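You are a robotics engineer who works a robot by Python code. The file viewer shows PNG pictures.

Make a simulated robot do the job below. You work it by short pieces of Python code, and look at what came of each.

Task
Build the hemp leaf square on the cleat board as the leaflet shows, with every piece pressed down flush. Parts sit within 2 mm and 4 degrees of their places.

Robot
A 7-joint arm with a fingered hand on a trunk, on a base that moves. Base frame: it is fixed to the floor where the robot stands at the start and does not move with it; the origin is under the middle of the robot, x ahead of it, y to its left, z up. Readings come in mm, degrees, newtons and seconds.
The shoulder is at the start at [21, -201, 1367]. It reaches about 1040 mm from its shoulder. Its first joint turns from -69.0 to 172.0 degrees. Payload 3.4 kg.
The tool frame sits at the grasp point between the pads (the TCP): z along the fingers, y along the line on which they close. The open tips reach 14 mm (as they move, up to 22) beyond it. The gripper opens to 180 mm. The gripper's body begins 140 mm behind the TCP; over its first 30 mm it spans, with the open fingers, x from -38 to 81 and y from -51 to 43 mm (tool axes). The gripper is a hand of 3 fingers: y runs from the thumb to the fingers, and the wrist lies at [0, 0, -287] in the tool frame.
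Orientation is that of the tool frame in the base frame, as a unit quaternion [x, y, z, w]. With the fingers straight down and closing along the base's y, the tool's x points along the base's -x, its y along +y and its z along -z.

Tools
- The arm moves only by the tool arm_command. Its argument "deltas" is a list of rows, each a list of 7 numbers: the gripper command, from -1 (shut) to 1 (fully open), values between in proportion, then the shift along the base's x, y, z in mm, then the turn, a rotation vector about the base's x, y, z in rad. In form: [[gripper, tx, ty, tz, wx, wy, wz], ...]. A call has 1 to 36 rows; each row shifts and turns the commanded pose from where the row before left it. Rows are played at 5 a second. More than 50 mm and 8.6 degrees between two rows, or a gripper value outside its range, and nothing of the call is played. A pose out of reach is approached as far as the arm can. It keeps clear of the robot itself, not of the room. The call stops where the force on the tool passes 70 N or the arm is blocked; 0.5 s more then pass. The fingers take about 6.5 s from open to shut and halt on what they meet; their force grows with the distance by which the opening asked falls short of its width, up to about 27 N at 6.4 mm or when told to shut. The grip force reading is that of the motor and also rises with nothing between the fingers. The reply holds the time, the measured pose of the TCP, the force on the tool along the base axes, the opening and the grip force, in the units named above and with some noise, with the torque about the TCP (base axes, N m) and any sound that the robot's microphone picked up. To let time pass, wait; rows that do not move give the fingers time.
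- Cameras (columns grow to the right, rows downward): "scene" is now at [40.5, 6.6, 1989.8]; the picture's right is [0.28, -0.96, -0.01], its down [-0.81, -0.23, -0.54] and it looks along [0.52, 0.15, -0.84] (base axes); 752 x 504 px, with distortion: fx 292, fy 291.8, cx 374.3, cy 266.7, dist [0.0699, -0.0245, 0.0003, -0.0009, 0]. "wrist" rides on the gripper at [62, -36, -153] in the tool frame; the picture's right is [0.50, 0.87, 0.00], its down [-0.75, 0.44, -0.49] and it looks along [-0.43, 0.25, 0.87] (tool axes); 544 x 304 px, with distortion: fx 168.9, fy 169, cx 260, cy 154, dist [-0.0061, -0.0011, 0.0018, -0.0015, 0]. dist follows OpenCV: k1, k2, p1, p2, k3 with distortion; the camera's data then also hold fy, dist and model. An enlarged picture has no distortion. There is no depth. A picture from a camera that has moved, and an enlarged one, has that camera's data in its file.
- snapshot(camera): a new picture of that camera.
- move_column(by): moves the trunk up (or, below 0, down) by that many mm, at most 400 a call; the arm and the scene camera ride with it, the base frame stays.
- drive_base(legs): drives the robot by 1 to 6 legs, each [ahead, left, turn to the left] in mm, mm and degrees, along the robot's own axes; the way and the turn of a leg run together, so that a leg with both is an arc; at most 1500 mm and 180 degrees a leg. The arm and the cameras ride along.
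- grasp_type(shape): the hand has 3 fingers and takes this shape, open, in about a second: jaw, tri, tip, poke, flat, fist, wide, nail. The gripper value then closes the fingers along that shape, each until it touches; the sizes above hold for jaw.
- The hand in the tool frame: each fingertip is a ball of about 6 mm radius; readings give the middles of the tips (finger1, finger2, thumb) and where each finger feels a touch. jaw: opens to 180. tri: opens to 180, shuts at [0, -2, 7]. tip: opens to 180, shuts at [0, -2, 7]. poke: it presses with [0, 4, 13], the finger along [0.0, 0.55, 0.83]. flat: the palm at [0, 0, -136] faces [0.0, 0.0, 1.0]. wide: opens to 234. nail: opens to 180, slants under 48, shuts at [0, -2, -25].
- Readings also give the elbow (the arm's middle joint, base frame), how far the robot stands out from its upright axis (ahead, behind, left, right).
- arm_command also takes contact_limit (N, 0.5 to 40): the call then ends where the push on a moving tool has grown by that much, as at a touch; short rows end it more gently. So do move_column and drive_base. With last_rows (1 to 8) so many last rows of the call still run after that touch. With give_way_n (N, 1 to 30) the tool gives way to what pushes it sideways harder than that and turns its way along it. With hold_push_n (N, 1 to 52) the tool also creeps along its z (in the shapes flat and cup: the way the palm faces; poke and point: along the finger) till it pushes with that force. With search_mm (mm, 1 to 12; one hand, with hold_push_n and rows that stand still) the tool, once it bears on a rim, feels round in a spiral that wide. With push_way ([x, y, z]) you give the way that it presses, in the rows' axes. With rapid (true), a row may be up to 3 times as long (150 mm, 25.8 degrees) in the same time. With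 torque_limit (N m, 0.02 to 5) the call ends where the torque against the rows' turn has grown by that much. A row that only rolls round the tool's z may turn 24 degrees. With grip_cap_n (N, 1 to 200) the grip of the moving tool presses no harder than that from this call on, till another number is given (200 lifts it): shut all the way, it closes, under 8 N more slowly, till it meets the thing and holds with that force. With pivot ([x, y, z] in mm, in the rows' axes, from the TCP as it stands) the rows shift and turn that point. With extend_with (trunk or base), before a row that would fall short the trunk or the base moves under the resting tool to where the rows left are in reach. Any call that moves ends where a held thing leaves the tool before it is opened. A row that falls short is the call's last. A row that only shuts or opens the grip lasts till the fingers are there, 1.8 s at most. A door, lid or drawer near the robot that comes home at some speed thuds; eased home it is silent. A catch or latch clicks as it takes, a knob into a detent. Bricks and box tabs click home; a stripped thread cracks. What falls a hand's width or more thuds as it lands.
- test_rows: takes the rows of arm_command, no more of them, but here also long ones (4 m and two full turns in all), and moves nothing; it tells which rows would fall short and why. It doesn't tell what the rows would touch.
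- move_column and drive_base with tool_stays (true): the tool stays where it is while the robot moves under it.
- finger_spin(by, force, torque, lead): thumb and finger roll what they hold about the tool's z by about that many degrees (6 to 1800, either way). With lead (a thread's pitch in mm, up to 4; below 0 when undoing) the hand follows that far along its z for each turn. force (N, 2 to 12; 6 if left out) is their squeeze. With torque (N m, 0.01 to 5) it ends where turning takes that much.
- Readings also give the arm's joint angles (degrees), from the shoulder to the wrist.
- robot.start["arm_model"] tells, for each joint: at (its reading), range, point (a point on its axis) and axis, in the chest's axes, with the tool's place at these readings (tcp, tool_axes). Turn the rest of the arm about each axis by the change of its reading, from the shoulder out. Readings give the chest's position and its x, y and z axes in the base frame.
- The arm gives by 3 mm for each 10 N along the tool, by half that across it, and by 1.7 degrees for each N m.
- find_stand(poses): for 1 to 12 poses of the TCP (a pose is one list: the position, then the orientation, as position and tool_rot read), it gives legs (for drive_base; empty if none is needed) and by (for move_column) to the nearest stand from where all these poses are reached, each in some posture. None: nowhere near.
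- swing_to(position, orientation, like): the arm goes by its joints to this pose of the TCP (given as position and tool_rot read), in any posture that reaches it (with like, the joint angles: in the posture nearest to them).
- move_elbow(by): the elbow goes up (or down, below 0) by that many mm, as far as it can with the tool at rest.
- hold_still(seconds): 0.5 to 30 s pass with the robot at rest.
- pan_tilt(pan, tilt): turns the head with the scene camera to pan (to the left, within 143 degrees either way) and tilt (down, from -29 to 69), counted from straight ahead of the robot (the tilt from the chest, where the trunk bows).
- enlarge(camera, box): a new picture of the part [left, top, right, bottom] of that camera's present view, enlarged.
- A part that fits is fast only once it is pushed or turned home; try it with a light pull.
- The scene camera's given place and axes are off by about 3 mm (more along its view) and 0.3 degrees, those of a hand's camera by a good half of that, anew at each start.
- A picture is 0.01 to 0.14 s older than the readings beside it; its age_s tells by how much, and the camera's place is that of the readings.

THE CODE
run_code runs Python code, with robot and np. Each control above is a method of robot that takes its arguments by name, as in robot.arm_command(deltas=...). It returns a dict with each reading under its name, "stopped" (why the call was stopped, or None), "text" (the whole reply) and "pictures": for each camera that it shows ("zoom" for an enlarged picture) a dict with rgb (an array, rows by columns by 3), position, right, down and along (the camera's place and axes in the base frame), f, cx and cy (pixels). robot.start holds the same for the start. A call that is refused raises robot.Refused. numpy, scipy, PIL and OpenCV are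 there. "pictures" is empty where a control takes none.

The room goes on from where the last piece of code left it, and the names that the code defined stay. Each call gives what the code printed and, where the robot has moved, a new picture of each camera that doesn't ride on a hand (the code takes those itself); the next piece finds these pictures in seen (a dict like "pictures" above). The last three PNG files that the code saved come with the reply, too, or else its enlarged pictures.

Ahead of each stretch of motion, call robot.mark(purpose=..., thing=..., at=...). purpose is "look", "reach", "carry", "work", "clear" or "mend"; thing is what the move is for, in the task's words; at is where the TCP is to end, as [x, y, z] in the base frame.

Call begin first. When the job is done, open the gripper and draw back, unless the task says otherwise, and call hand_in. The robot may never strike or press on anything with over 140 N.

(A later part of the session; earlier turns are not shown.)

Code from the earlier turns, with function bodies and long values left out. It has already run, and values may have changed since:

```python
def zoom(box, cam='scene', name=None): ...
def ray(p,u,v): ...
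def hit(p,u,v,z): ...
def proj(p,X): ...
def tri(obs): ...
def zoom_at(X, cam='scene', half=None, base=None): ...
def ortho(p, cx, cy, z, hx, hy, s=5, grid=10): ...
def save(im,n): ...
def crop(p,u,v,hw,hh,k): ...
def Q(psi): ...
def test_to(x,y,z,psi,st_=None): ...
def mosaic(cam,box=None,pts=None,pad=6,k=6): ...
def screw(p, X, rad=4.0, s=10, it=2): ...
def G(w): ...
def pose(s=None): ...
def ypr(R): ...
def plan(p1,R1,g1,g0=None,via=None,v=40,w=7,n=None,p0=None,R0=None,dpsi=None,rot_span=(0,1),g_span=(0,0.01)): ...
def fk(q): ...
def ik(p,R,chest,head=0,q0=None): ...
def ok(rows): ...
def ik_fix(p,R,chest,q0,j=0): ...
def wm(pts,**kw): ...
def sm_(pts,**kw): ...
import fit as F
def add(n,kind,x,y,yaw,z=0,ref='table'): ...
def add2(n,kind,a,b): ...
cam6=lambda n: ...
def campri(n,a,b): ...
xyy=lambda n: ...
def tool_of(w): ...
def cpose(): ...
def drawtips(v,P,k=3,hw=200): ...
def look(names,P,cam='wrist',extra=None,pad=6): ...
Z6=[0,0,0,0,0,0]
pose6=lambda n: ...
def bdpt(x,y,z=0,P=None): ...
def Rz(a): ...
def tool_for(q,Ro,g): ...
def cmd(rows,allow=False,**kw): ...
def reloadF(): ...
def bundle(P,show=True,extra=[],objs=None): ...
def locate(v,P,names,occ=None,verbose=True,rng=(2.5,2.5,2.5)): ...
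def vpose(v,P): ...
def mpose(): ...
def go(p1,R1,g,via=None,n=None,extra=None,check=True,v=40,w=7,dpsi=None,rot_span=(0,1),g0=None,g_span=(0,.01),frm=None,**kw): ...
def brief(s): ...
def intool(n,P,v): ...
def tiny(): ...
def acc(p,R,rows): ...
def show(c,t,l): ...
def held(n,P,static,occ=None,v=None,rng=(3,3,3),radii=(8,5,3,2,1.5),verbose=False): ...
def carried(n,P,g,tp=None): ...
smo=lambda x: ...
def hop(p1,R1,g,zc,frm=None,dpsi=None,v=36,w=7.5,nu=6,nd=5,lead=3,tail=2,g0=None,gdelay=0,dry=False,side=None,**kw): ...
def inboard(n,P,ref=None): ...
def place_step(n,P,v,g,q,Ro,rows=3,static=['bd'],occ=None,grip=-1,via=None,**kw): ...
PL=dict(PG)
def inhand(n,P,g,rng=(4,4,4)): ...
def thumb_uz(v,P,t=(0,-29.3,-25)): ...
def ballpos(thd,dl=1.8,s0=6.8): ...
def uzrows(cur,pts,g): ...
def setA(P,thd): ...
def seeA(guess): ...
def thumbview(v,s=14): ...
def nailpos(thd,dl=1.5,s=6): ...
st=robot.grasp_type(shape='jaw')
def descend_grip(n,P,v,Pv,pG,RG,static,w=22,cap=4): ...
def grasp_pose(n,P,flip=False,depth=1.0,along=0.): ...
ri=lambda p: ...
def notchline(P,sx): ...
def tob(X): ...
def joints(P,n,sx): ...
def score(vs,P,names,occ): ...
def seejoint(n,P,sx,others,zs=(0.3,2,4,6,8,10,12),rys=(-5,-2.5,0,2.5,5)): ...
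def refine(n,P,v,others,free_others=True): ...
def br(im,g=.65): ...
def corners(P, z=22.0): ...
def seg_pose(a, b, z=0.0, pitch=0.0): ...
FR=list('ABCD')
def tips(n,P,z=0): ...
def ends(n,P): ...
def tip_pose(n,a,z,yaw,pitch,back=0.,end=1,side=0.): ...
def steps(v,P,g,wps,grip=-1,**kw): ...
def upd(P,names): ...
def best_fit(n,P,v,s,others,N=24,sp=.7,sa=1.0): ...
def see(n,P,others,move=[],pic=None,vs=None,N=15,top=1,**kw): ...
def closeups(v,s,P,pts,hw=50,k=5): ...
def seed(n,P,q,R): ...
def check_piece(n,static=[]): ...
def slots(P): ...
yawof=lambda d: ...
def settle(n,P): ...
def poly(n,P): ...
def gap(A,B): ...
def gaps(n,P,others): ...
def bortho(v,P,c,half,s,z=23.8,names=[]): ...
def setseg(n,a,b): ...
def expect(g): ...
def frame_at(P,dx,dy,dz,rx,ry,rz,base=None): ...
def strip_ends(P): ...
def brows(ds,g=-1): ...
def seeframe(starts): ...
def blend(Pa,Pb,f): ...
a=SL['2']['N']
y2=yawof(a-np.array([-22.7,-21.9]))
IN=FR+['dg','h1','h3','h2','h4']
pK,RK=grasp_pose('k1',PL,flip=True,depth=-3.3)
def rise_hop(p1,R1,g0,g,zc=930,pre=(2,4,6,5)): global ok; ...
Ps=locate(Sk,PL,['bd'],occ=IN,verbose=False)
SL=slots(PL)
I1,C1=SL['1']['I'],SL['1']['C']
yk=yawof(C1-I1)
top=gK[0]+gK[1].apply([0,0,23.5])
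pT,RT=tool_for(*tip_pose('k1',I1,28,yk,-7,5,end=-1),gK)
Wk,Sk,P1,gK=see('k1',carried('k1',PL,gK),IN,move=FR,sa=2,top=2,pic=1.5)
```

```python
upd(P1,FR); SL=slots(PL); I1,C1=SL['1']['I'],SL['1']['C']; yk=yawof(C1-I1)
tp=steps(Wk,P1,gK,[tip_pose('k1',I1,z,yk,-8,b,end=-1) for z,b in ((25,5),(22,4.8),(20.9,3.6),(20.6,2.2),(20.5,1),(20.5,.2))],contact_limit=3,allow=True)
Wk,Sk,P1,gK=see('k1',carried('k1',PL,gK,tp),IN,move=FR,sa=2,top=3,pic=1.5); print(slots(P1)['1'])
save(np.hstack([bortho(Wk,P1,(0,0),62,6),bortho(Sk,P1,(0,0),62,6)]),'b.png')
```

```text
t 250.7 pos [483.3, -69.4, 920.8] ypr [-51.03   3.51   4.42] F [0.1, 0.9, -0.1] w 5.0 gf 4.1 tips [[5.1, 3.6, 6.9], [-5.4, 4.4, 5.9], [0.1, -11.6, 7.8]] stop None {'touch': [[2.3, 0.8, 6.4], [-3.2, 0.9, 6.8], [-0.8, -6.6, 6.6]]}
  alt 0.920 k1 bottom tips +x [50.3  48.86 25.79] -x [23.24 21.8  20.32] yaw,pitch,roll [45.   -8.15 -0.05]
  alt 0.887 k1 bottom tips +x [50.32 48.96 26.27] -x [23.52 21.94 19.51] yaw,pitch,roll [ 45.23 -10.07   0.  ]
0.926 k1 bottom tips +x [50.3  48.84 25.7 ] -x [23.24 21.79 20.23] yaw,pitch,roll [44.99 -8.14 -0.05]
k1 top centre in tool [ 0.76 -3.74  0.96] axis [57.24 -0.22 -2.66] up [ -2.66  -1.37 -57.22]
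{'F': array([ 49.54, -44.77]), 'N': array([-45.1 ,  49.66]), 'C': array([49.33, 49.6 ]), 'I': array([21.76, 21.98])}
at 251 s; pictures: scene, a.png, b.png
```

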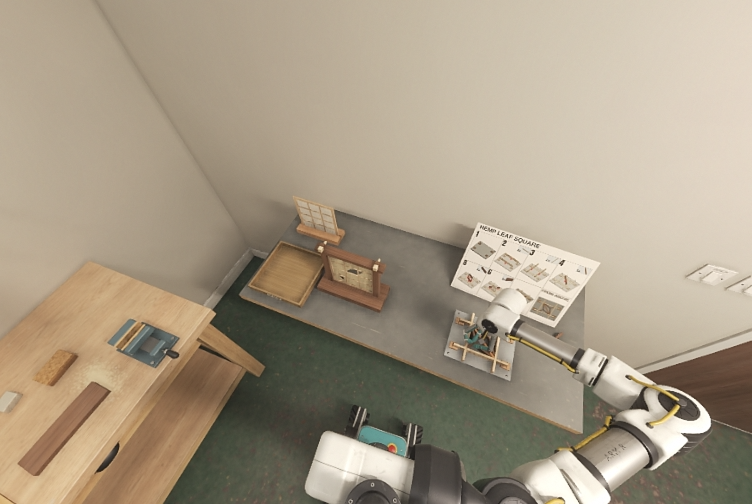

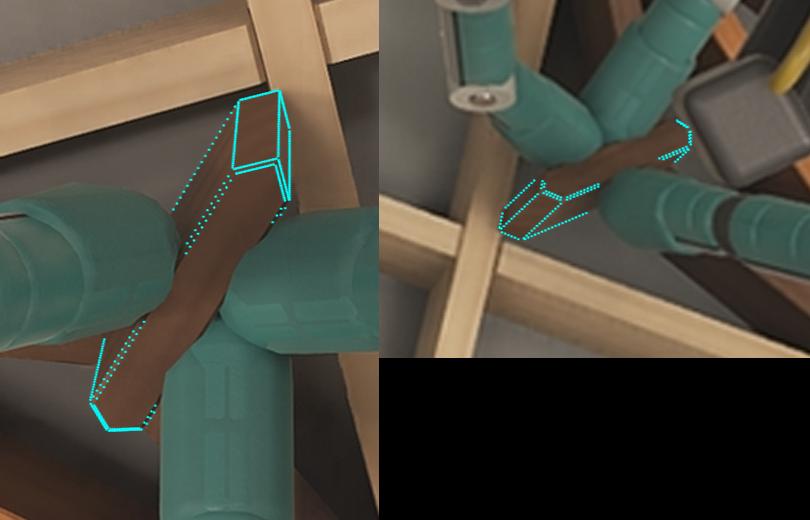

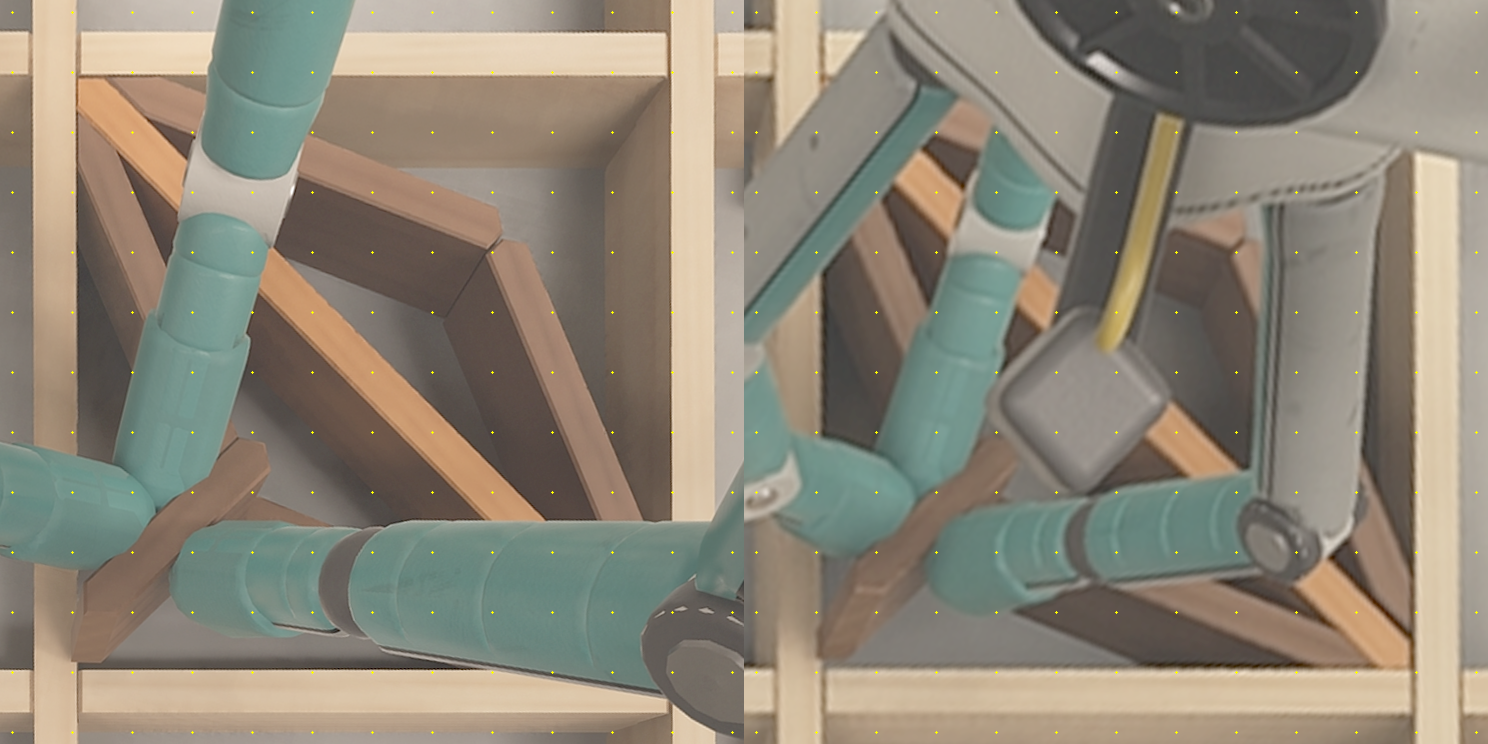

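```python
def hinge_state(ns,P,v,s,al,vs_=None):
    for n in ns:
        a,b=tips(n,P); res=[]
        for f in (0,.5,1,1.3):
            sl=min(slots(P).values(),key=lambda x:np.linalg.norm(x['I']-b[:2])); a0=min([sl['F'],sl['N']],key=lambda x:np.linalg.norm(x-a[:2]))
            Q_=seed(n,P,*seg_pose(a[:2]+(a0-a[:2])*min(f,1)*.7,b[:2]+(sl['I']-b[:2])*f))
            Q_=F.fit(Q_,[(v,[n]),(s,[n])],xyy(n)+[n+'.rx'],radii=(5,3,2,1.5),occ=al,verbose=False,prior={k:(Q_[k],.4) for k in xyy(n)})
            res.append((score([v,s],Q_,[n],al),Q_))
        P=max(res,key=lambda x:x[0])[1]; print(n,'top tips',*[t[:2] for t in tips(n,P,23)],'roll %.1f'%P[n+'.rx'])
    return P
tp=steps(Wk,P1,gK,[tip_pose('k1',I1,z,yk,p_,b,end=-1,side=sd) for z,b,p_,sd in ((20.2,.5,-8,-.5),(20.1,0.05,-7.5,0))],contact_limit=3,allow=True)
Wk,Sk,P1,gK=see('k1',carried('k1',PL,gK,tp),IN,move=FR,sa=2,top=2); print(slots(P1)['1'])
P2=hinge_state(['h1','h3'],P1,Wk,Sk,IN+['k1'])
save(bortho(Wk,P1,(34,34),24,14),'b.png')
```

```text
t 251.7 pos [483.5, -69.8, 920.9] ypr [-51.13   3.16   3.95] F [0.6, 0.6, 0.6] w 5.0 gf 3.8 tips [[5.1, 3.6, 6.9], [-5.4, 4.4, 5.9], [0.1, -11.6, 7.8]] stop None {'touch': [[3.1, 1.1, 7.1], [-3.2, 1.5, 7.1], [-0.2, -6.7, 7.5]]}
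  alt 0.924 k1 bottom tips +x [49.38 49.97 25.36] -x [22.5  22.83 19.46] yaw,pitch,roll [45.28 -8.79 -0.3 ]
0.926 k1 bottom tips +x [49.42 49.96 25.29] -x [22.55 22.82 19.32] yaw,pitch,roll [45.29 -8.89 -0.35]
k1 top centre in tool [ 0.82 -3.74  1.19] axis [57.16 -0.49 -3.99] up [ -4.    -1.4  -57.14]
{'F': array([ 49.62, -44.77]), 'N': array([-45.07,  49.67]), 'C': array([49.34, 49.59]), 'I': array([21.8 , 21.99])}
h1 top tips [-44.75  49.87] [21.11 21.9 ] roll -0.2
h3 top tips [ 49.46 -44.54] [21.65 21.38] roll 0.3
at 252 s; pictures: scene, t.png, b.png
```

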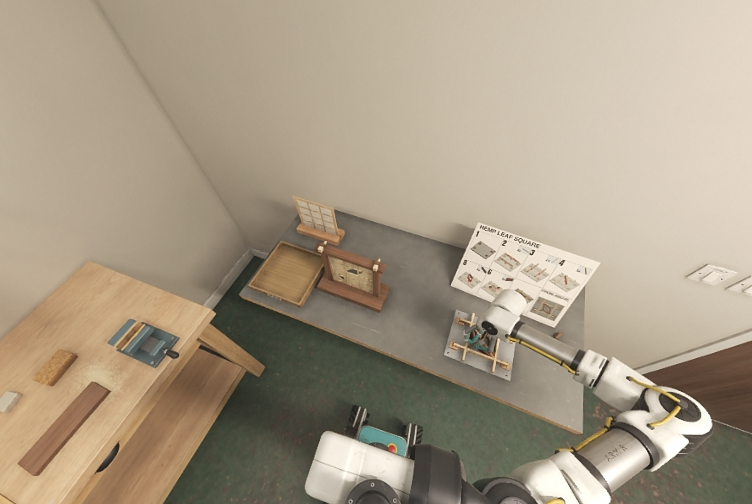

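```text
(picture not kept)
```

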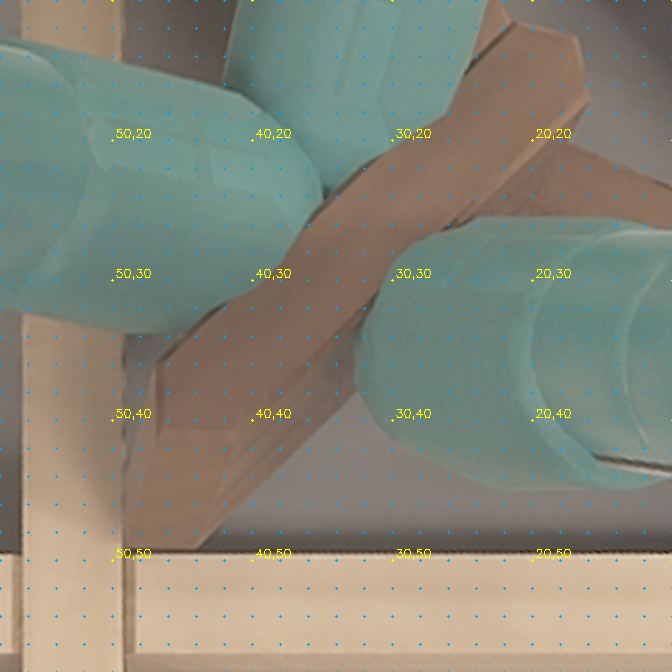

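```python
upd(P1,FR); setseg('h1',(-44.6,49.5),(21.4,21.9)); setseg('h3',(49.4,-44.4),(21.7,21.6)); SL=slots(PL); I1,C1=SL['1']['I'],SL['1']['C']; yk=yawof(C1-I1)
tp=steps(Wk,P1,gK,[tip_pose('k1',C1,z,yk,p_,b) for z,b,p_ in ((24.6,.45,-6),(23.2,.5,-4),(21.8,.45,-2),(20.3,.4,-.5))],contact_limit=3,allow=True)
Wk,Sk,P1,gK=see('k1',carried('k1',PL,gK,tp),IN,move=FR,sa=2.5,top=3,N=24,pic=1.5); print(slots(P1)['1'])
save(bortho(Wk,P1,(34,34),24,14),'b.png')
```

```text
t 253.8 pos [481.4, -69.4, 917.8] ypr [-51.34  -3.47  -1.13] F [0.3, 0.2, -0.6] w 5.0 gf 4.3 tips [[5.1, 3.6, 6.9], [-5.4, 4.4, 5.9], [0.1, -11.6, 7.8]] stop None {'touch': [[2.8, 0.6, 7.1], [-2.6, 0.6, 6.8], [-0.2, -8.0, 7.0]]}
  alt 0.922 k1 bottom tips +x [47.57 49.75 19.21] -x [20.2  22.47 19.77] yaw,pitch,roll [44.92  0.84 -0.2 ]
  alt 0.918 k1 bottom tips +x [47.5  49.65 18.99] -x [20.14 22.36 19.72] yaw,pitch,roll [44.92  1.09 -0.24]
0.923 k1 bottom tips +x [47.63 50.01 19.98] -x [20.3  22.69 20.62] yaw,pitch,roll [44.99  0.95 -0.24]
k1 top centre in tool [ 0.91 -3.85  0.66] axis [57.25 -0.25 -2.35] up [ -2.35  -1.59 -57.23]
{'F': array([ 49.61, -44.79]), 'N': array([-45.08,  49.7 ]), 'C': array([49.33, 49.62]), 'I': array([21.78, 22.01])}
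at 254 s; pictures: scene, a.png, b.png
```

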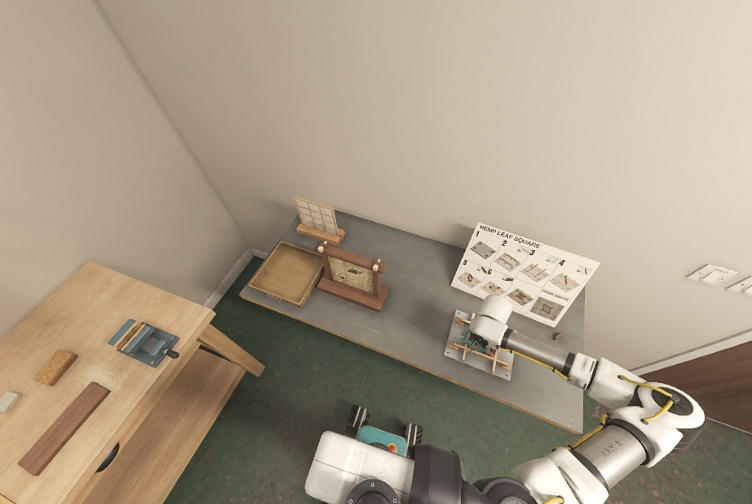

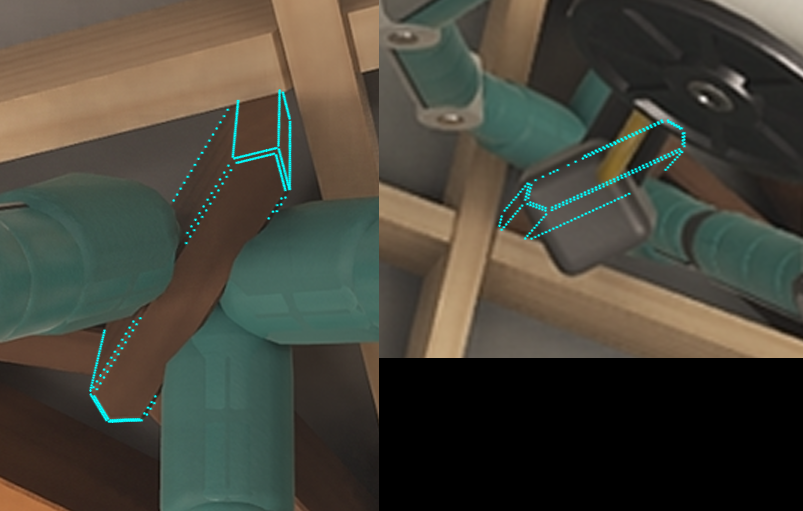

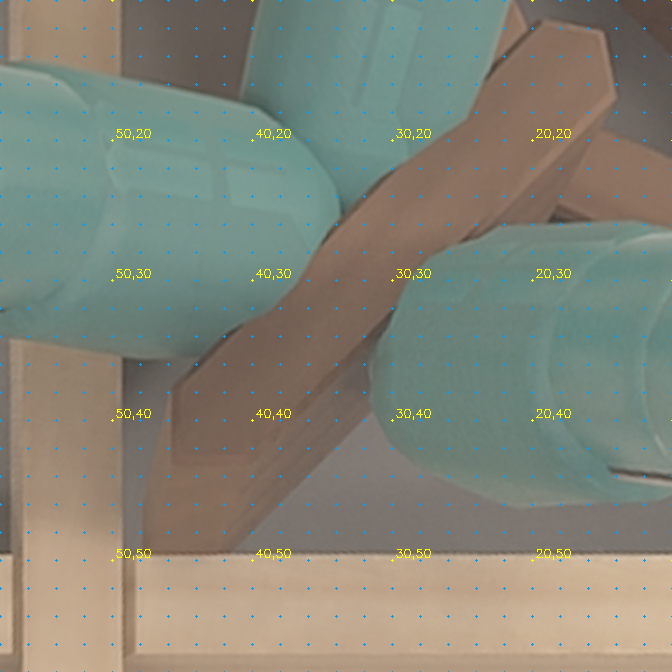

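```python
cmd(brows([(.8,-.2,-1),(.4,0,-2),(0,0,-2.2),(0,0,-1.6)]),contact_limit=3,allow=True)
Wk,Sk,P1,gK2=see('k1',seed('k1',PL,*tip_pose('k1',C1,13,yk,0,.4)),IN,move=FR,sa=2,top=2,N=15); print('tcp',tob(vpose(Wk,P1)[0]))
P2=hinge_state(['h1','h3'],P1,Wk,Sk,IN+['k1'])
save(bortho(Wk,P1,(10,10),50,7),'b.png')
```

```text
t 255.2 pos [480.5, -68.1, 911.8] ypr [-51.34  -3.47  -1.13] F [0.7, 0.5, -0.2] w 5.0 gf 3.9 tips [[5.1, 3.6, 6.9], [-5.4, 4.4, 5.9], [0.1, -11.6, 7.8]] stop None {'touch': [[3.3, 1.3, 6.9], [-3.2, 1.0, 6.4], [-0.5, -6.4, 7.0]]}
  alt 0.926 k1 bottom tips +x [48.34 49.25 12.23] -x [20.99 21.94 12.67] yaw,pitch,roll [44.96  0.65 -0.11]
0.929 k1 bottom tips +x [48.36 49.38 12.6 ] -x [21.05 22.04 13.15] yaw,pitch,roll [45.03  0.81 -0.2 ]
k1 top centre in tool [ 0.74 -3.79  1.26] axis [57.24 -0.3  -2.53] up [ -2.54  -1.54 -57.22]
tcp [37.09 32.82 37.89]
h1 top tips [-45.73  48.17] [20.29 20.59] roll -4.6
h3 top tips [ 49.31 -44.59] [21.48 21.33] roll 0.9
at 255 s; pictures: scene, t.png, b.png
```

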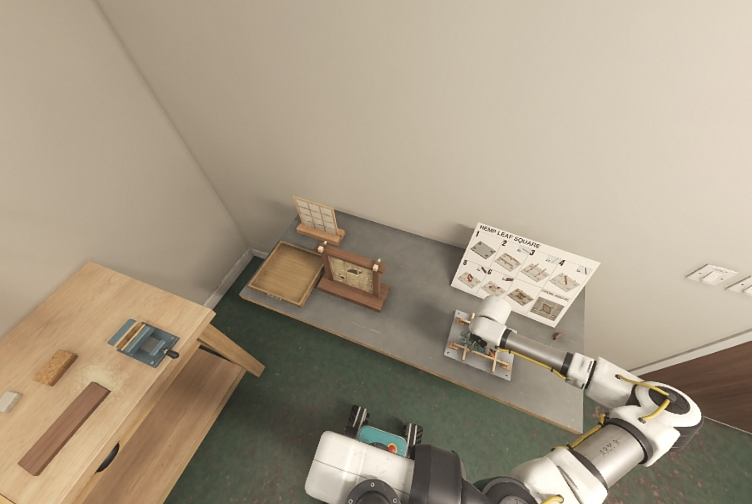

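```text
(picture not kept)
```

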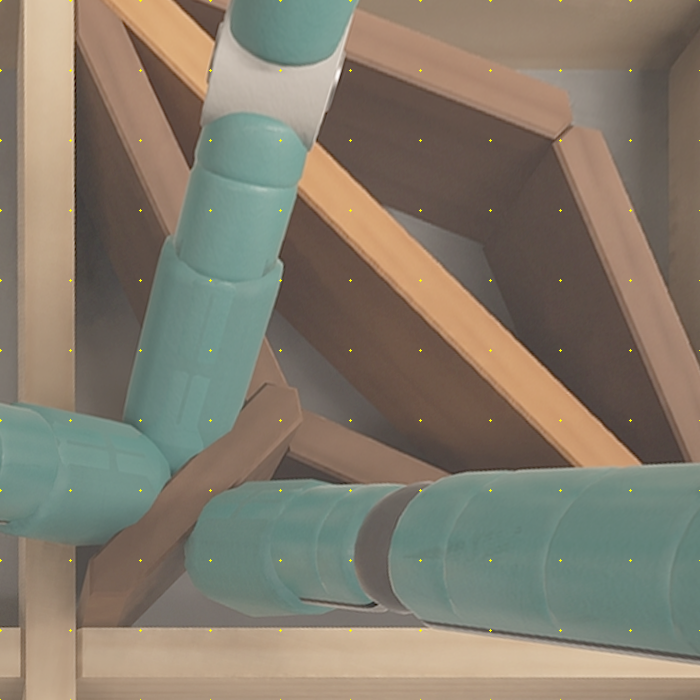

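```python
cmd(brows([(.4,0,.6)],G(15)))
def seekey(n,C,yk,zs=(0,4,8,12)):
    vs_=(look(['bd'],PL,extra=[bdpt(C[0],C[1],45)]),look(['bd'],PL,'scene')); out=[]
    import io,contextlib
    for z in zs:
        with contextlib.redirect_stdout(io.StringIO()): r=see(n,seed(n,PL,*tip_pose(n,C,z,yk,0,.5)),IN,move=FR,sa=2,N=6,vs=vs_)
        out.append((score([r[0]],r[2],[n],IN),r))
    print([round(float(o[0]),2) for o in out]); r=max(out,key=lambda x:x[0])[1]; ends(n,r[2]); print('tcp',tob(vpose(r[0],r[2])[0])); return r
Wk,Sk,P1,_=seekey('k1',C1,yk)
save(bortho(Wk,P1,(25,25),35,9),'b.png')
```

```text
t 256.4 pos [481.6, -68.2, 911.0] ypr [-51.34  -3.47  -1.13] F [0.0, -0.2, -0.5] w 13.7 gf 0.0 tips [[11.0, 7.7, 7.1], [-11.2, 6.0, 6.6], [0.0, -13.9, 8.0]] stop None {}
[0.56, 0.64, 0.57, 0.46]
k1 bottom tips +x [49.47 50.66  3.81] -x [22.5  22.97  4.2 ] yaw,pitch,roll [45.76  0.57 -0.1 ]
tcp [37.9  32.42 38.45]
at 256 s; pictures: scene, t.png, b.png
```

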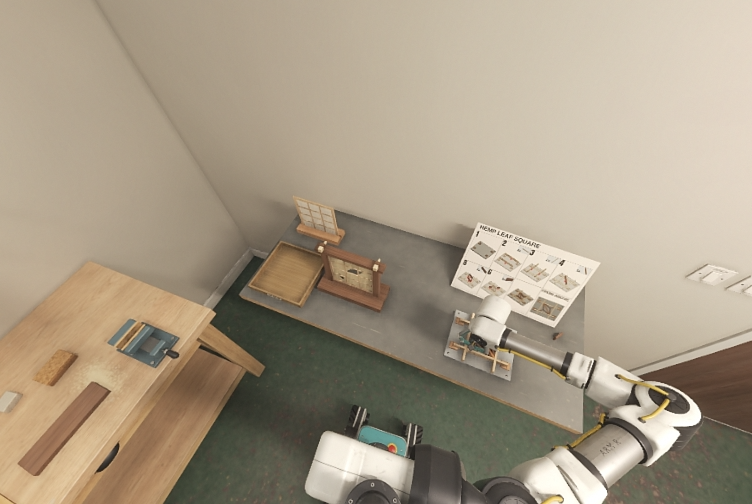

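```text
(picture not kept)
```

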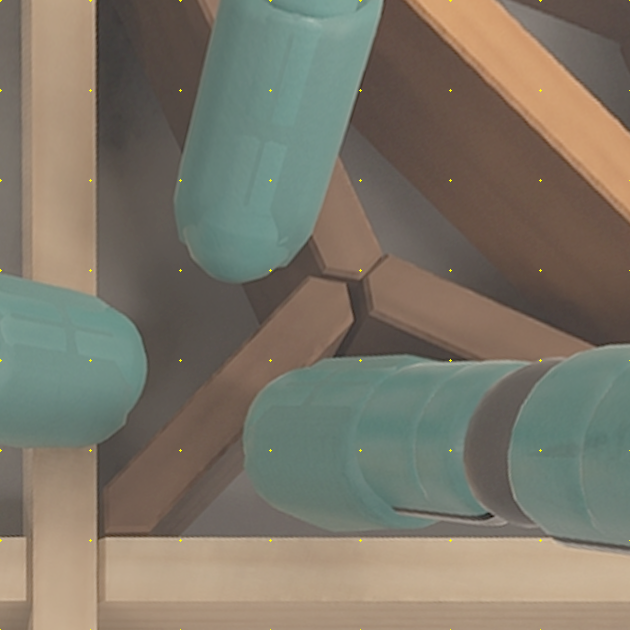

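```python
def press_at(c,psi,v,P,g0,rise=5):
    R=Q(psi); p=bdpt(c[0],c[1],.3+23.5+13.3)-R.apply([0,3.0,0])
    robot.mark(purpose='work',thing='key piece',at=ri(p))
    p0,R0=vpose(v,P)
    rows=plan(p+[0,0,rise],R,-1,via=[p0+[0,0,rise]],n=4,p0=p0,R0=R0); rows[0][0]=g0; rows[1][0]=g0
    rows+=[[-1,0,0,-z,0,0,0] for z in (1.5,2,1.5,1.2,1,.8)]+[[-1]+Z6]*2
    cmd(rows,contact_limit=8,allow=True)
press_at((35,35.5),-51,Wk,P1,G(15))
Wk=look(['bd'],PL); P1=locate(Wk,PL,['bd']+FR,occ=IN,verbose=False); print(tob(vpose(Wk,P1)[0]))
save(bortho(Wk,P1,(0,0),62,6),'b.png')
```

```text
t 259.1 pos [475.8, -72.7, 910.5] ypr [-51.18  -0.1   -0.21] F [0.08, -0.06, 6.17] w 0.0 gf 2.3 tips [[4.9, 2.8, 6.7], [-4.2, 2.5, 7.1], [0.0, -5.5, 7.6]] stop None {}
[33.14 36.78 36.58]
at 259 s; pictures: scene, b.png
```

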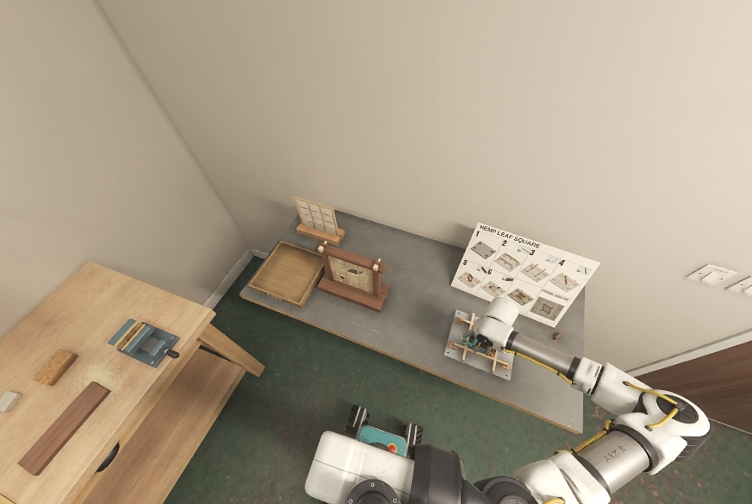

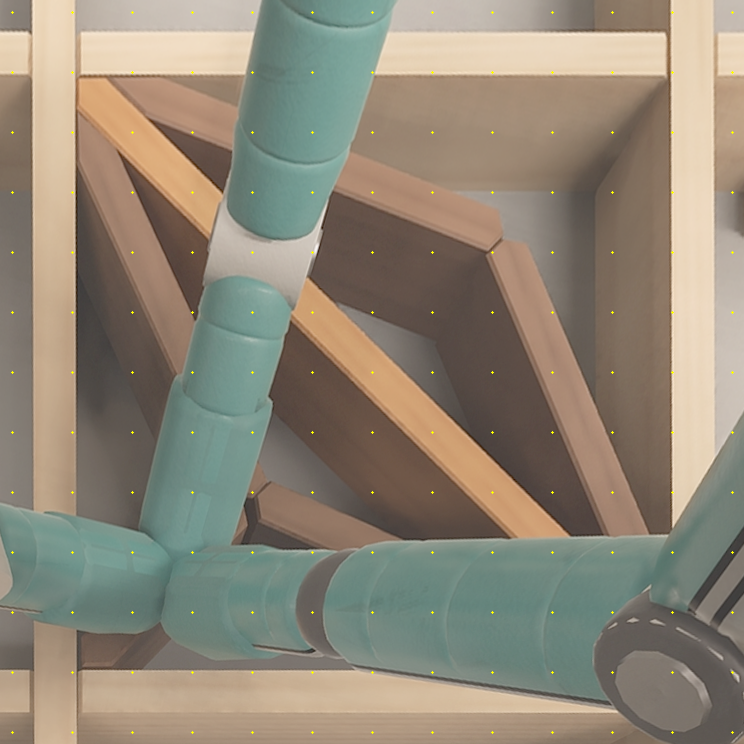

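```python
setseg('k1',(48.9,49.2),(21.5,21.9)); IN=FR+['dg','h1','h3','h2','h4','k1']
pK,RK=grasp_pose('k2',PL,depth=-3.3)
robot.mark(purpose='reach',thing='second key piece',at=ri(pK))
rise_hop(pK+[0,0,17],RK,-1,G(26),zc=927,pre=(3,5))
Wk,P1=check_piece('k2',[])
Sk=look(['bd'],PL,'scene'); Ps=locate(Sk,PL,['bd'],occ=IN,verbose=False)
Wx=look(['bd'],PL); Ps=locate(Wx,Ps,['bd'],occ=IN,verbose=False)
save(np.hstack([bortho(Wx,Ps,(0,0),62,6),bortho(Sk,Ps,(0,0),62,6,names=['h1','h3','h2','h4','k1'])]),'b.png')
```

```text
t 264.3 pos [620.4, -381.6, 905.3] ypr [-42.2    0.02   0.36] F [0.0, 0.2, 0.7] w 25.2 gf 0.0 tips [[16.7, 10.4, 7.4], [-16.0, 10.4, 8.1], [-0.1, -18.9, 6.9]] stop None {}
  err [-0.64  0.85 -1.23] q [82.1, 52.8, -105.3, 60.7, 96.3, -68.8, -40.5]
n 353 rms 0.129 k2.x=618.27(0.17) k2.y=-385.37(0.17) k2.yaw=-42.13(0.17) tmpL=38.62(0.47) tmpa=3.42(0.63) tmpb=2.34(0.11) tmpdb=-0.03(0.07)
k2 top centre in tool [-0.68 -4.26 19.53] axis [-57.3  -0.1  -0.3] up [  0.3   -0.13 -57.3 ]
at 264 s; pictures: scene, a.png, b.png
```

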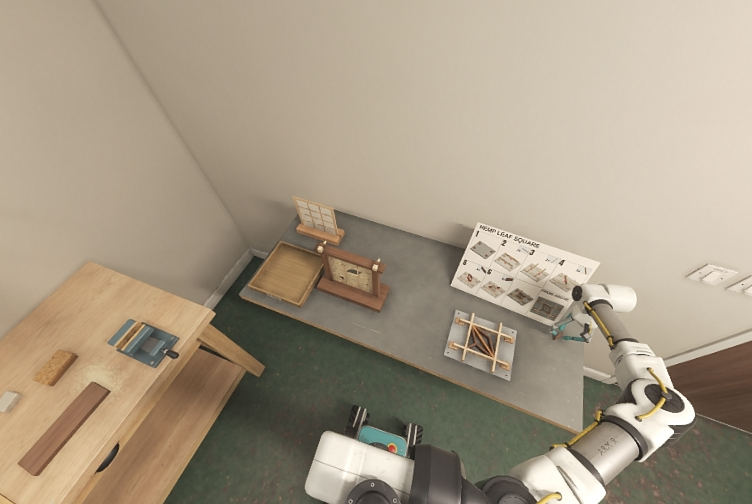

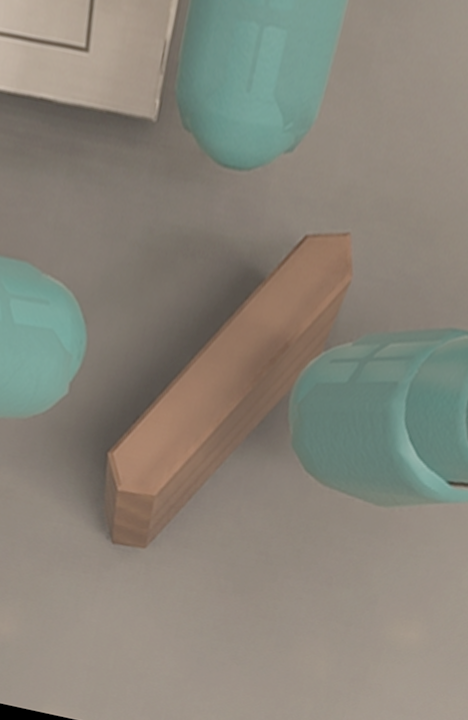

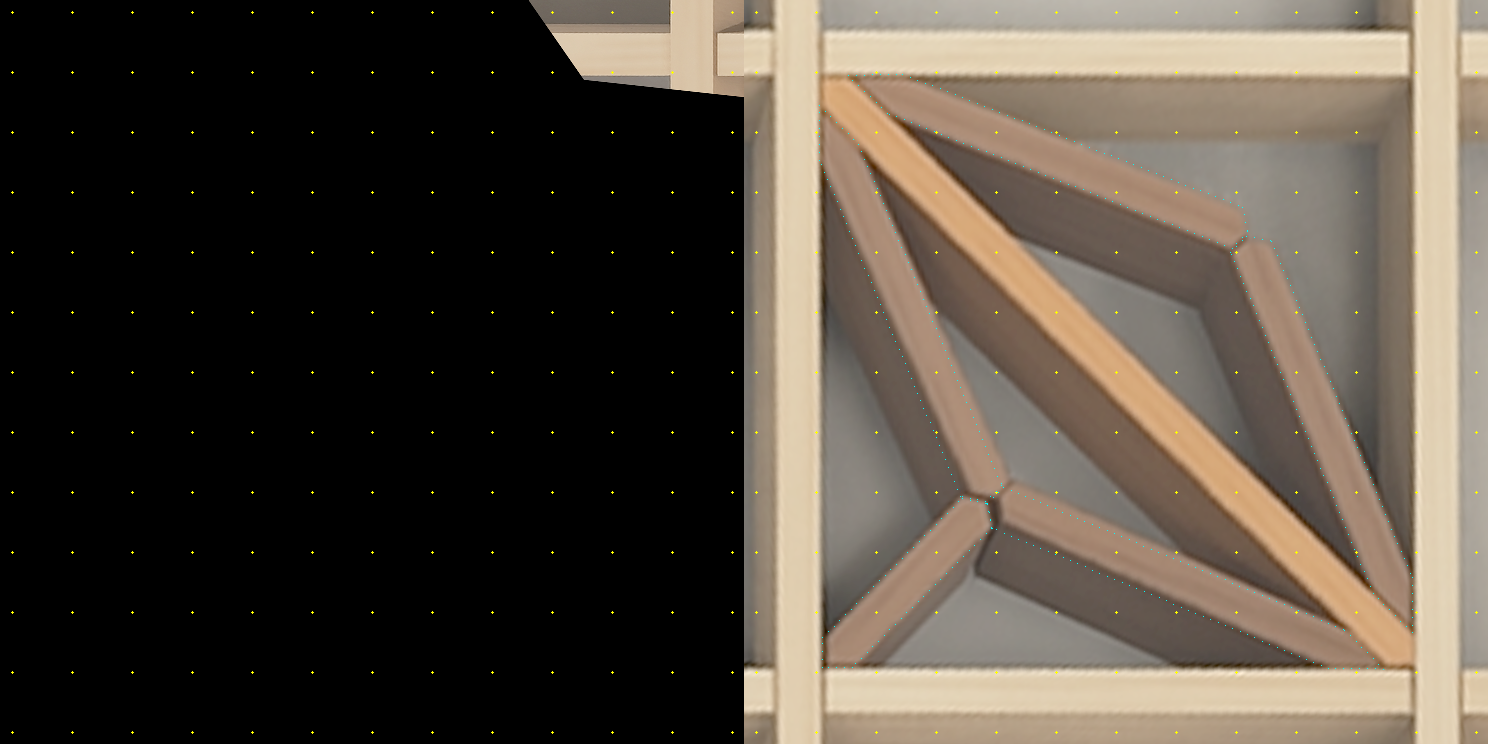

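```python
print(pK, mpose())
```

```text
[ 620.97 -382.44  889.58] (array([ 620.33, -381.59,  905.35]), Rotation.from_matrix(array([[-0.74,  0.67, -0.01],
                            [ 0.67,  0.74,  0.  ],
                            [ 0.01, -0.  , -1.  ]])))
at 264 s; pictures: none, as the robot has not moved
```

```python
s=look(['bd'],PL,'scene'); P=locate(s,PL,['bd'],occ=IN+['bd'],verbose=False)
save(bortho(s,P,(0,0),70,7,names=['dg','h1','h2','h3','h4','k1']),'a.png')
save(bortho(s,P,(-30,-30),26,18,names=['dg','h1','h2','h3','h4','k1']),'b.png')
save(F.overlay(Wk,P1,['k2'],1.5,occ=['k2'],pad=60),'c.png')
SL=slots(PL); print(SL)
for n in ['dg','h1','h3','h2','h4','k1']: ends(n,PL)
print({k:v for k,v in PL.items() if k.startswith(('key','hinge','diag')) or (isinstance(k,str) and '.' not in k and not k.startswith('_'))})
```

```text
{'1': {'F': array([ 49.62, -44.77]), 'N': array([-45.07,  49.67]), 'C': array([49.34, 49.59]), 'I': array([21.8 , 21.99])}, '2': {'F': array([ 44.67, -49.72]), 'N': array([-50.02,  44.72]), 'C': array([-49.81, -49.58]), 'I': array([-22.24, -22.  ])}}
dg bottom tips +x [ 49.21 -49.56  -0.  ] -x [-49.43  49.43  -0.  ] yaw,pitch,roll [-45.1   0.    0. ]
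h1 bottom tips +x [-44.61  49.5   -0.  ] -x [21.41 21.9  -0.  ] yaw,pitch,roll [157.31   0.     0.  ]
h3 bottom tips +x [ 49.39 -44.39  -0.  ] -x [21.71 21.59 -0.  ] yaw,pitch,roll [-67.23   0.     0.  ]
h2 bottom tips +x [ 44.66 -49.44  -0.  ] -x [-21.96 -23.36  -0.  ] yaw,pitch,roll [-21.38   0.     0.  ]
h4 bottom tips +x [-49.37  43.4   -0.  ] -x [-21.8  -22.63  -0.  ] yaw,pitch,roll [112.66   0.     0.  ]
k1 bottom tips +x [48.89 49.19 -0.  ] -x [21.51 21.91 -0.  ] yaw,pitch,roll [44.9  0.   0. ]
{'t': np.float64(7.0931321206276845), 'h': np.float64(23.507109072779446), 'ti': 7.0, 'hi': 23.45, 'L': np.float64(196.01932734570377), 'pitch': np.float64(106.07840913549465), 'nw': np.float64(7.252561008141458), 'nc': np.float64(0.8036093331750456), 'nd': np.float64(11.724876007548561), 'diagL': 139.75, 'diaga': 3.5, 'diagb': 3.5, 'hingeL': np.float64(71.50770768983547), 'hingea': np.float64(8.843433838177507), 'hingeb': np.float64(2.3002932469500283), 'keyL': 38.65, 'keya': 3.5, 'keyb': 2.34, 'bL': np.float64(239.2336798933604), 'bW': np.float64(199.31086344310864), 'ch': np.float64(9.397468850956438), 'cc': np.float64(1.50402460150872), 'cg': np.float64(7.538102130384371), 'co': np.float64(25.624308288610408), 'ce': np.float64(196.7258168120721), 'ci': np.float64(78.3660796581713), 'cx': np.float64(110.37944635607755), 'sx': np.float64(106.00620331241653), 'sy': np.float64(86.95690798378016), 'sr': np.float64(4.029527402779697), 'sz': 0.3, 'table': np.float64(862.7752711301429), 'ic': 0.4, 'icb': 0.4, 'hlL': 71.55, 'hla': 8.45, 'hlb': 1.895, 'hldb': -0.445, 'hrL': 71.55, 'hra': 8.45, 'hrb': 1.895, 'hrdb': 0.445}
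at 264 s; pictures: a.png, b.png, c.png
```

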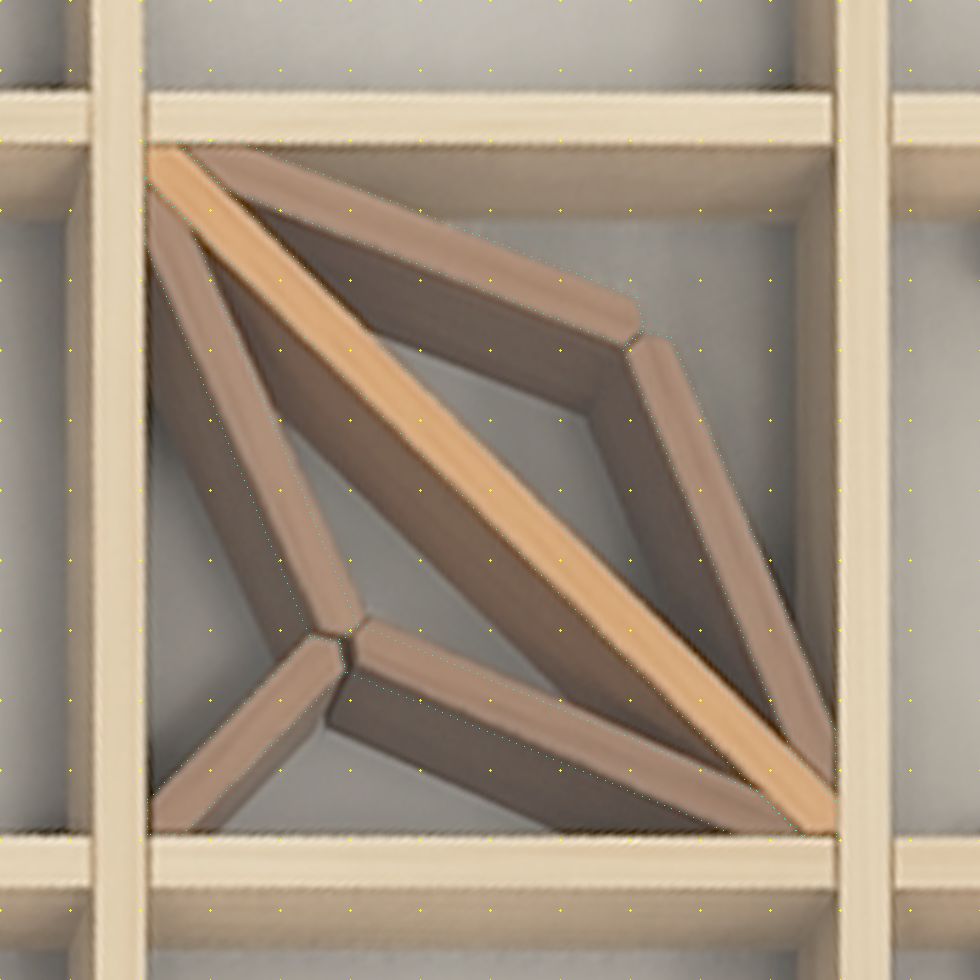

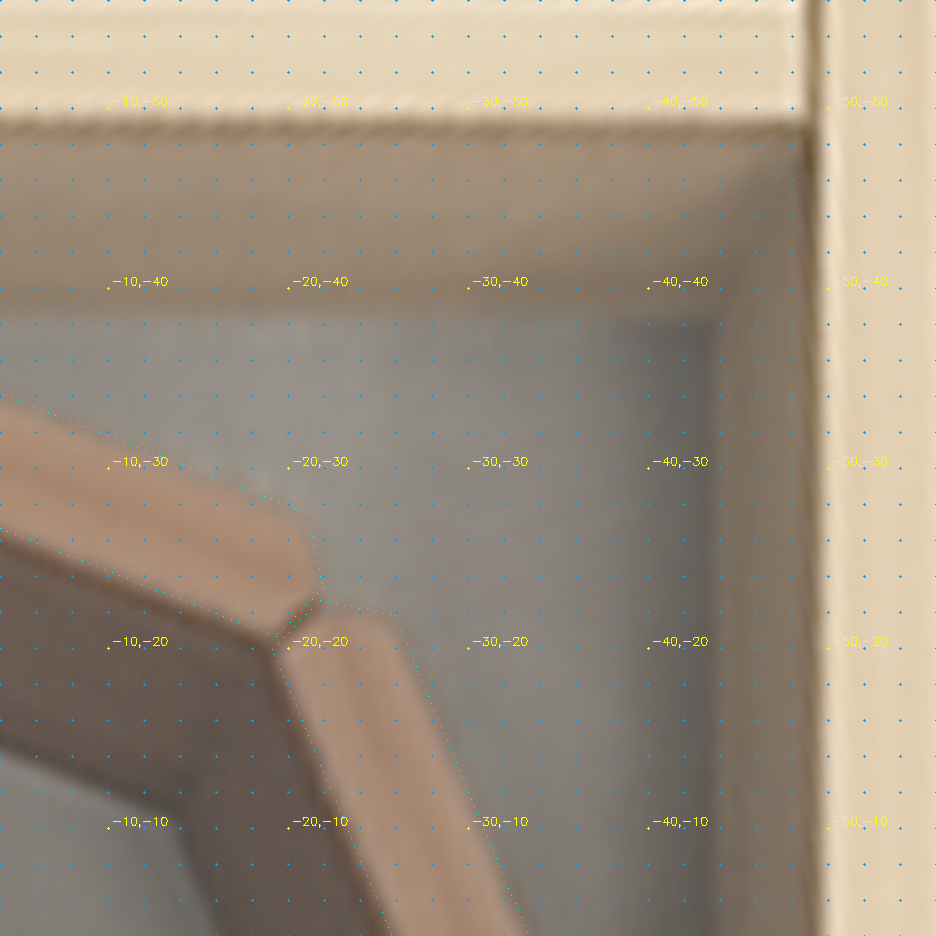

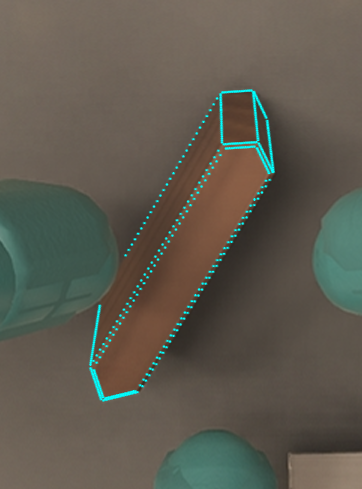

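```python
I,C=SL['2']['I'],SL['2']['C']; yk=yawof(C-I); print(I,C,yk)
gK=expect(descend_grip('k2',PL,Wk,P1,pK,RK,[])); robot.mark(purpose='carry',thing='second key piece',at=ri(tool_for(*tip_pose('k2',C,10,yk,0),gK)[0]))
print(gK[0],gK[1].as_euler('ZYX',degrees=True))
Wk,P1,gK=inhand('k2',PL,gK,rng=(2.5,2.5,2))
print(gK[0],gK[1].as_euler('ZYX',degrees=True))
save(F.overlay(Wk,P1,['k2'],1.5,occ=['k2'],pad=60),'a.png')
pT,RT=tool_for(*tip_pose('k2',I,28,yk,-7,5,end=-1),gK); print(pT,ypr(RT)); _=hop(pT,RT,-1,945,nu=7,lead=5,nd=3,tail=1,v=30,w=8,dry=True)
```

```text
[-22.24 -22.  ] [-49.81 -49.58] -134.9811487985171
t 265.3 pos [619.2, -385.2, 887.8] ypr [-42.31  -0.04  -0.11] F [-0.4, -0.1, 0.4] w 21.3 gf 0.1 tips [[15.2, 9.2, 7.1], [-14.5, 9.6, 7.7], [-0.8, -17.1, 7.4]] stop None {}
  err [-1.82 -1.48 -1.04] [-0.04 -0.08  0.03] q [80.1, 52.2, -105.0, 59.5, 96.0, -67.0, -40.9]
k2 top centre in tool [ 0.41 -2.45  3.16] axis [-57.3   -0.07   0.09] up [ -0.09  -0.01 -57.3 ]
  residual [0.75 1.42 0.13]
t 266.7 pos [621.3, -382.3, 888.8] ypr [-42.2   -0.08  -0.21] F [-0.17, -0.16, -0.14] w 7.7 gf 4.1 tips [[5.2, 4.4, 7.4], [-6.0, 4.7, 7.3], [-0.4, -12.1, 6.9]] stop None {'touch': [[4.4, 0.9, 7.1], [-3.8, 1.2, 7.0], [0.1, -8.1, 6.9]]}
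[ 0.   -2.91 26.79] [-180.    0. -178.]
n 274 rms 0.170 k2.x=619.37(0.18) k2.y=-384.59(0.07) k2.z=1.10(0.58) k2.yaw=-41.38(0.11) k2.rx=0.99(0.16) k2.ry=-1.19(0.18)
k2 top centre in tool [ 0.59 -3.75  2.63] axis [-57.28   0.92  -0.98] up [  0.96  -0.89 -57.28]
[ 0.19 -3.38 26.13] [ 179.08    0.98 -179.12]
[ 546.45 -148.13  930.97] [-51.94  -5.23  -3.11]
[ 621.49 -382.24  892.48] [-42.25  -0.07  -0.23]
[ 621.49 -382.24  900.43] [-42.25  -0.07  -0.23]
[ 621.49 -382.24  911.29] [-42.25  -0.07  -0.23]
[ 621.49 -382.24  923.12] [-42.25  -0.07  -0.23]
[ 621.49 -382.24  933.98] [-42.25  -0.07  -0.23]
[ 620.23 -378.3   941.92] [-42.41  -0.16  -0.27]
[ 616.71 -367.33  945.  ] [-42.87  -0.4   -0.41]
[ 611.35 -350.6   945.  ] [-43.56  -0.77  -0.62]
[ 604.55 -329.39  945.  ] [-44.44  -1.24  -0.88]
[ 596.73 -304.99  945.  ] [-45.45  -1.77  -1.18]
[ 588.29 -278.67  945.  ] [-46.54  -2.35  -1.5 ]
[ 579.65 -251.71  945.  ] [-47.65  -2.95  -1.84]
[ 571.21 -225.39  945.  ] [-48.74  -3.53  -2.16]
[ 563.39 -200.99  945.  ] [-49.75  -4.07  -2.46]
[ 556.59 -179.78  945.  ] [-50.63  -4.53  -2.72]
[ 551.23 -163.05  945.  ] [-51.32  -4.9   -2.93]
[ 547.71 -152.08  941.36] [-51.77  -5.15  -3.06]
[ 546.45 -148.13  934.61] [-51.94  -5.23  -3.11]
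[ 546.45 -148.13  930.97] [-51.94  -5.23  -3.11]
at 267 s; pictures: scene, a.png
```

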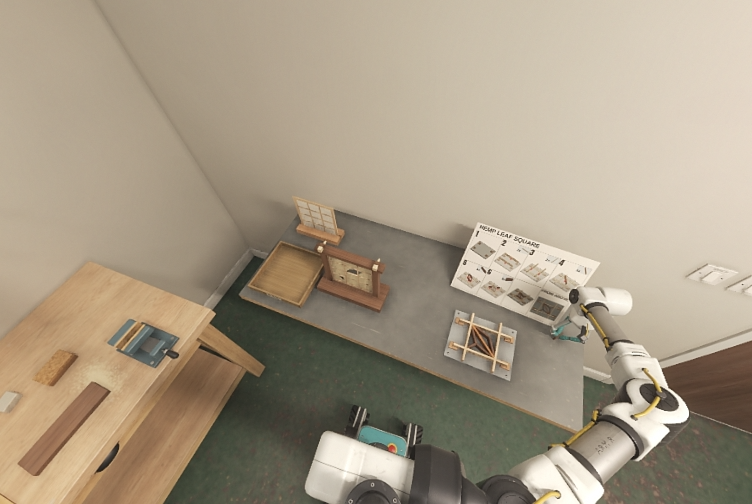

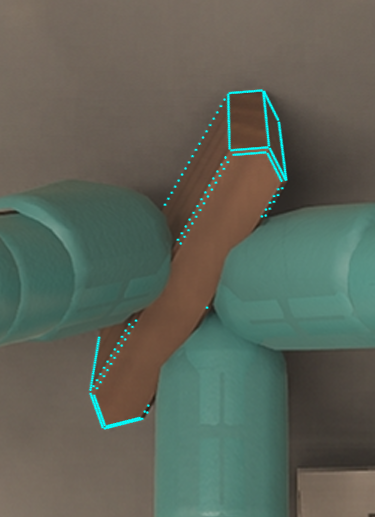

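```python
hop(pT,RT,-1,945,nu=7,lead=5,nd=3,tail=1,v=30,w=8)
Wk,Sk,P1,gK=see('k2',carried('k2',PL,gK),IN,move=FR,sa=2,top=2,pic=1.5)
print(gK[0],gK[1].as_euler('ZYX',degrees=True))
```

```text
t 271.4 pos [546.1, -148.7, 930.1] ypr [-51.75  -5.14  -2.73] F [-0.5, 1.2, 0.5] w 8.0 gf 4.1 tips [[4.3, 3.0, 6.7], [-6.3, 3.8, 7.3], [-0.4, -12.1, 6.9]] stop None {'touch': [[3.9, 0.5, 6.9], [-4.7, -0.3, 7.5], [-0.4, -7.7, 7.2]]}
  err [-0.15  0.42 -0.39] [0.06 0.41 0.19] q [88.8, 55.8, -112.3, 109.8, 75.1, -71.4, 19.5]
  alt 0.942 k2 bottom tips +x [-52.23 -52.87  33.22] -x [-24.8  -25.96  29.06] yaw,pitch,roll [-135.55   -6.18    0.69]
0.944 k2 bottom tips +x [-52.23 -52.88  33.16] -x [-24.79 -25.97  29.04] yaw,pitch,roll [-135.55   -6.12    0.69]
k2 top centre in tool [ 0.57 -4.32  2.58] axis [-57.3    0.15  -0.29] up [  0.28  -1.8  -57.27]
[ 0.45 -3.58 26.07] [ 179.85    0.29 -178.2 ]
at 271 s; pictures: scene, a.png
```

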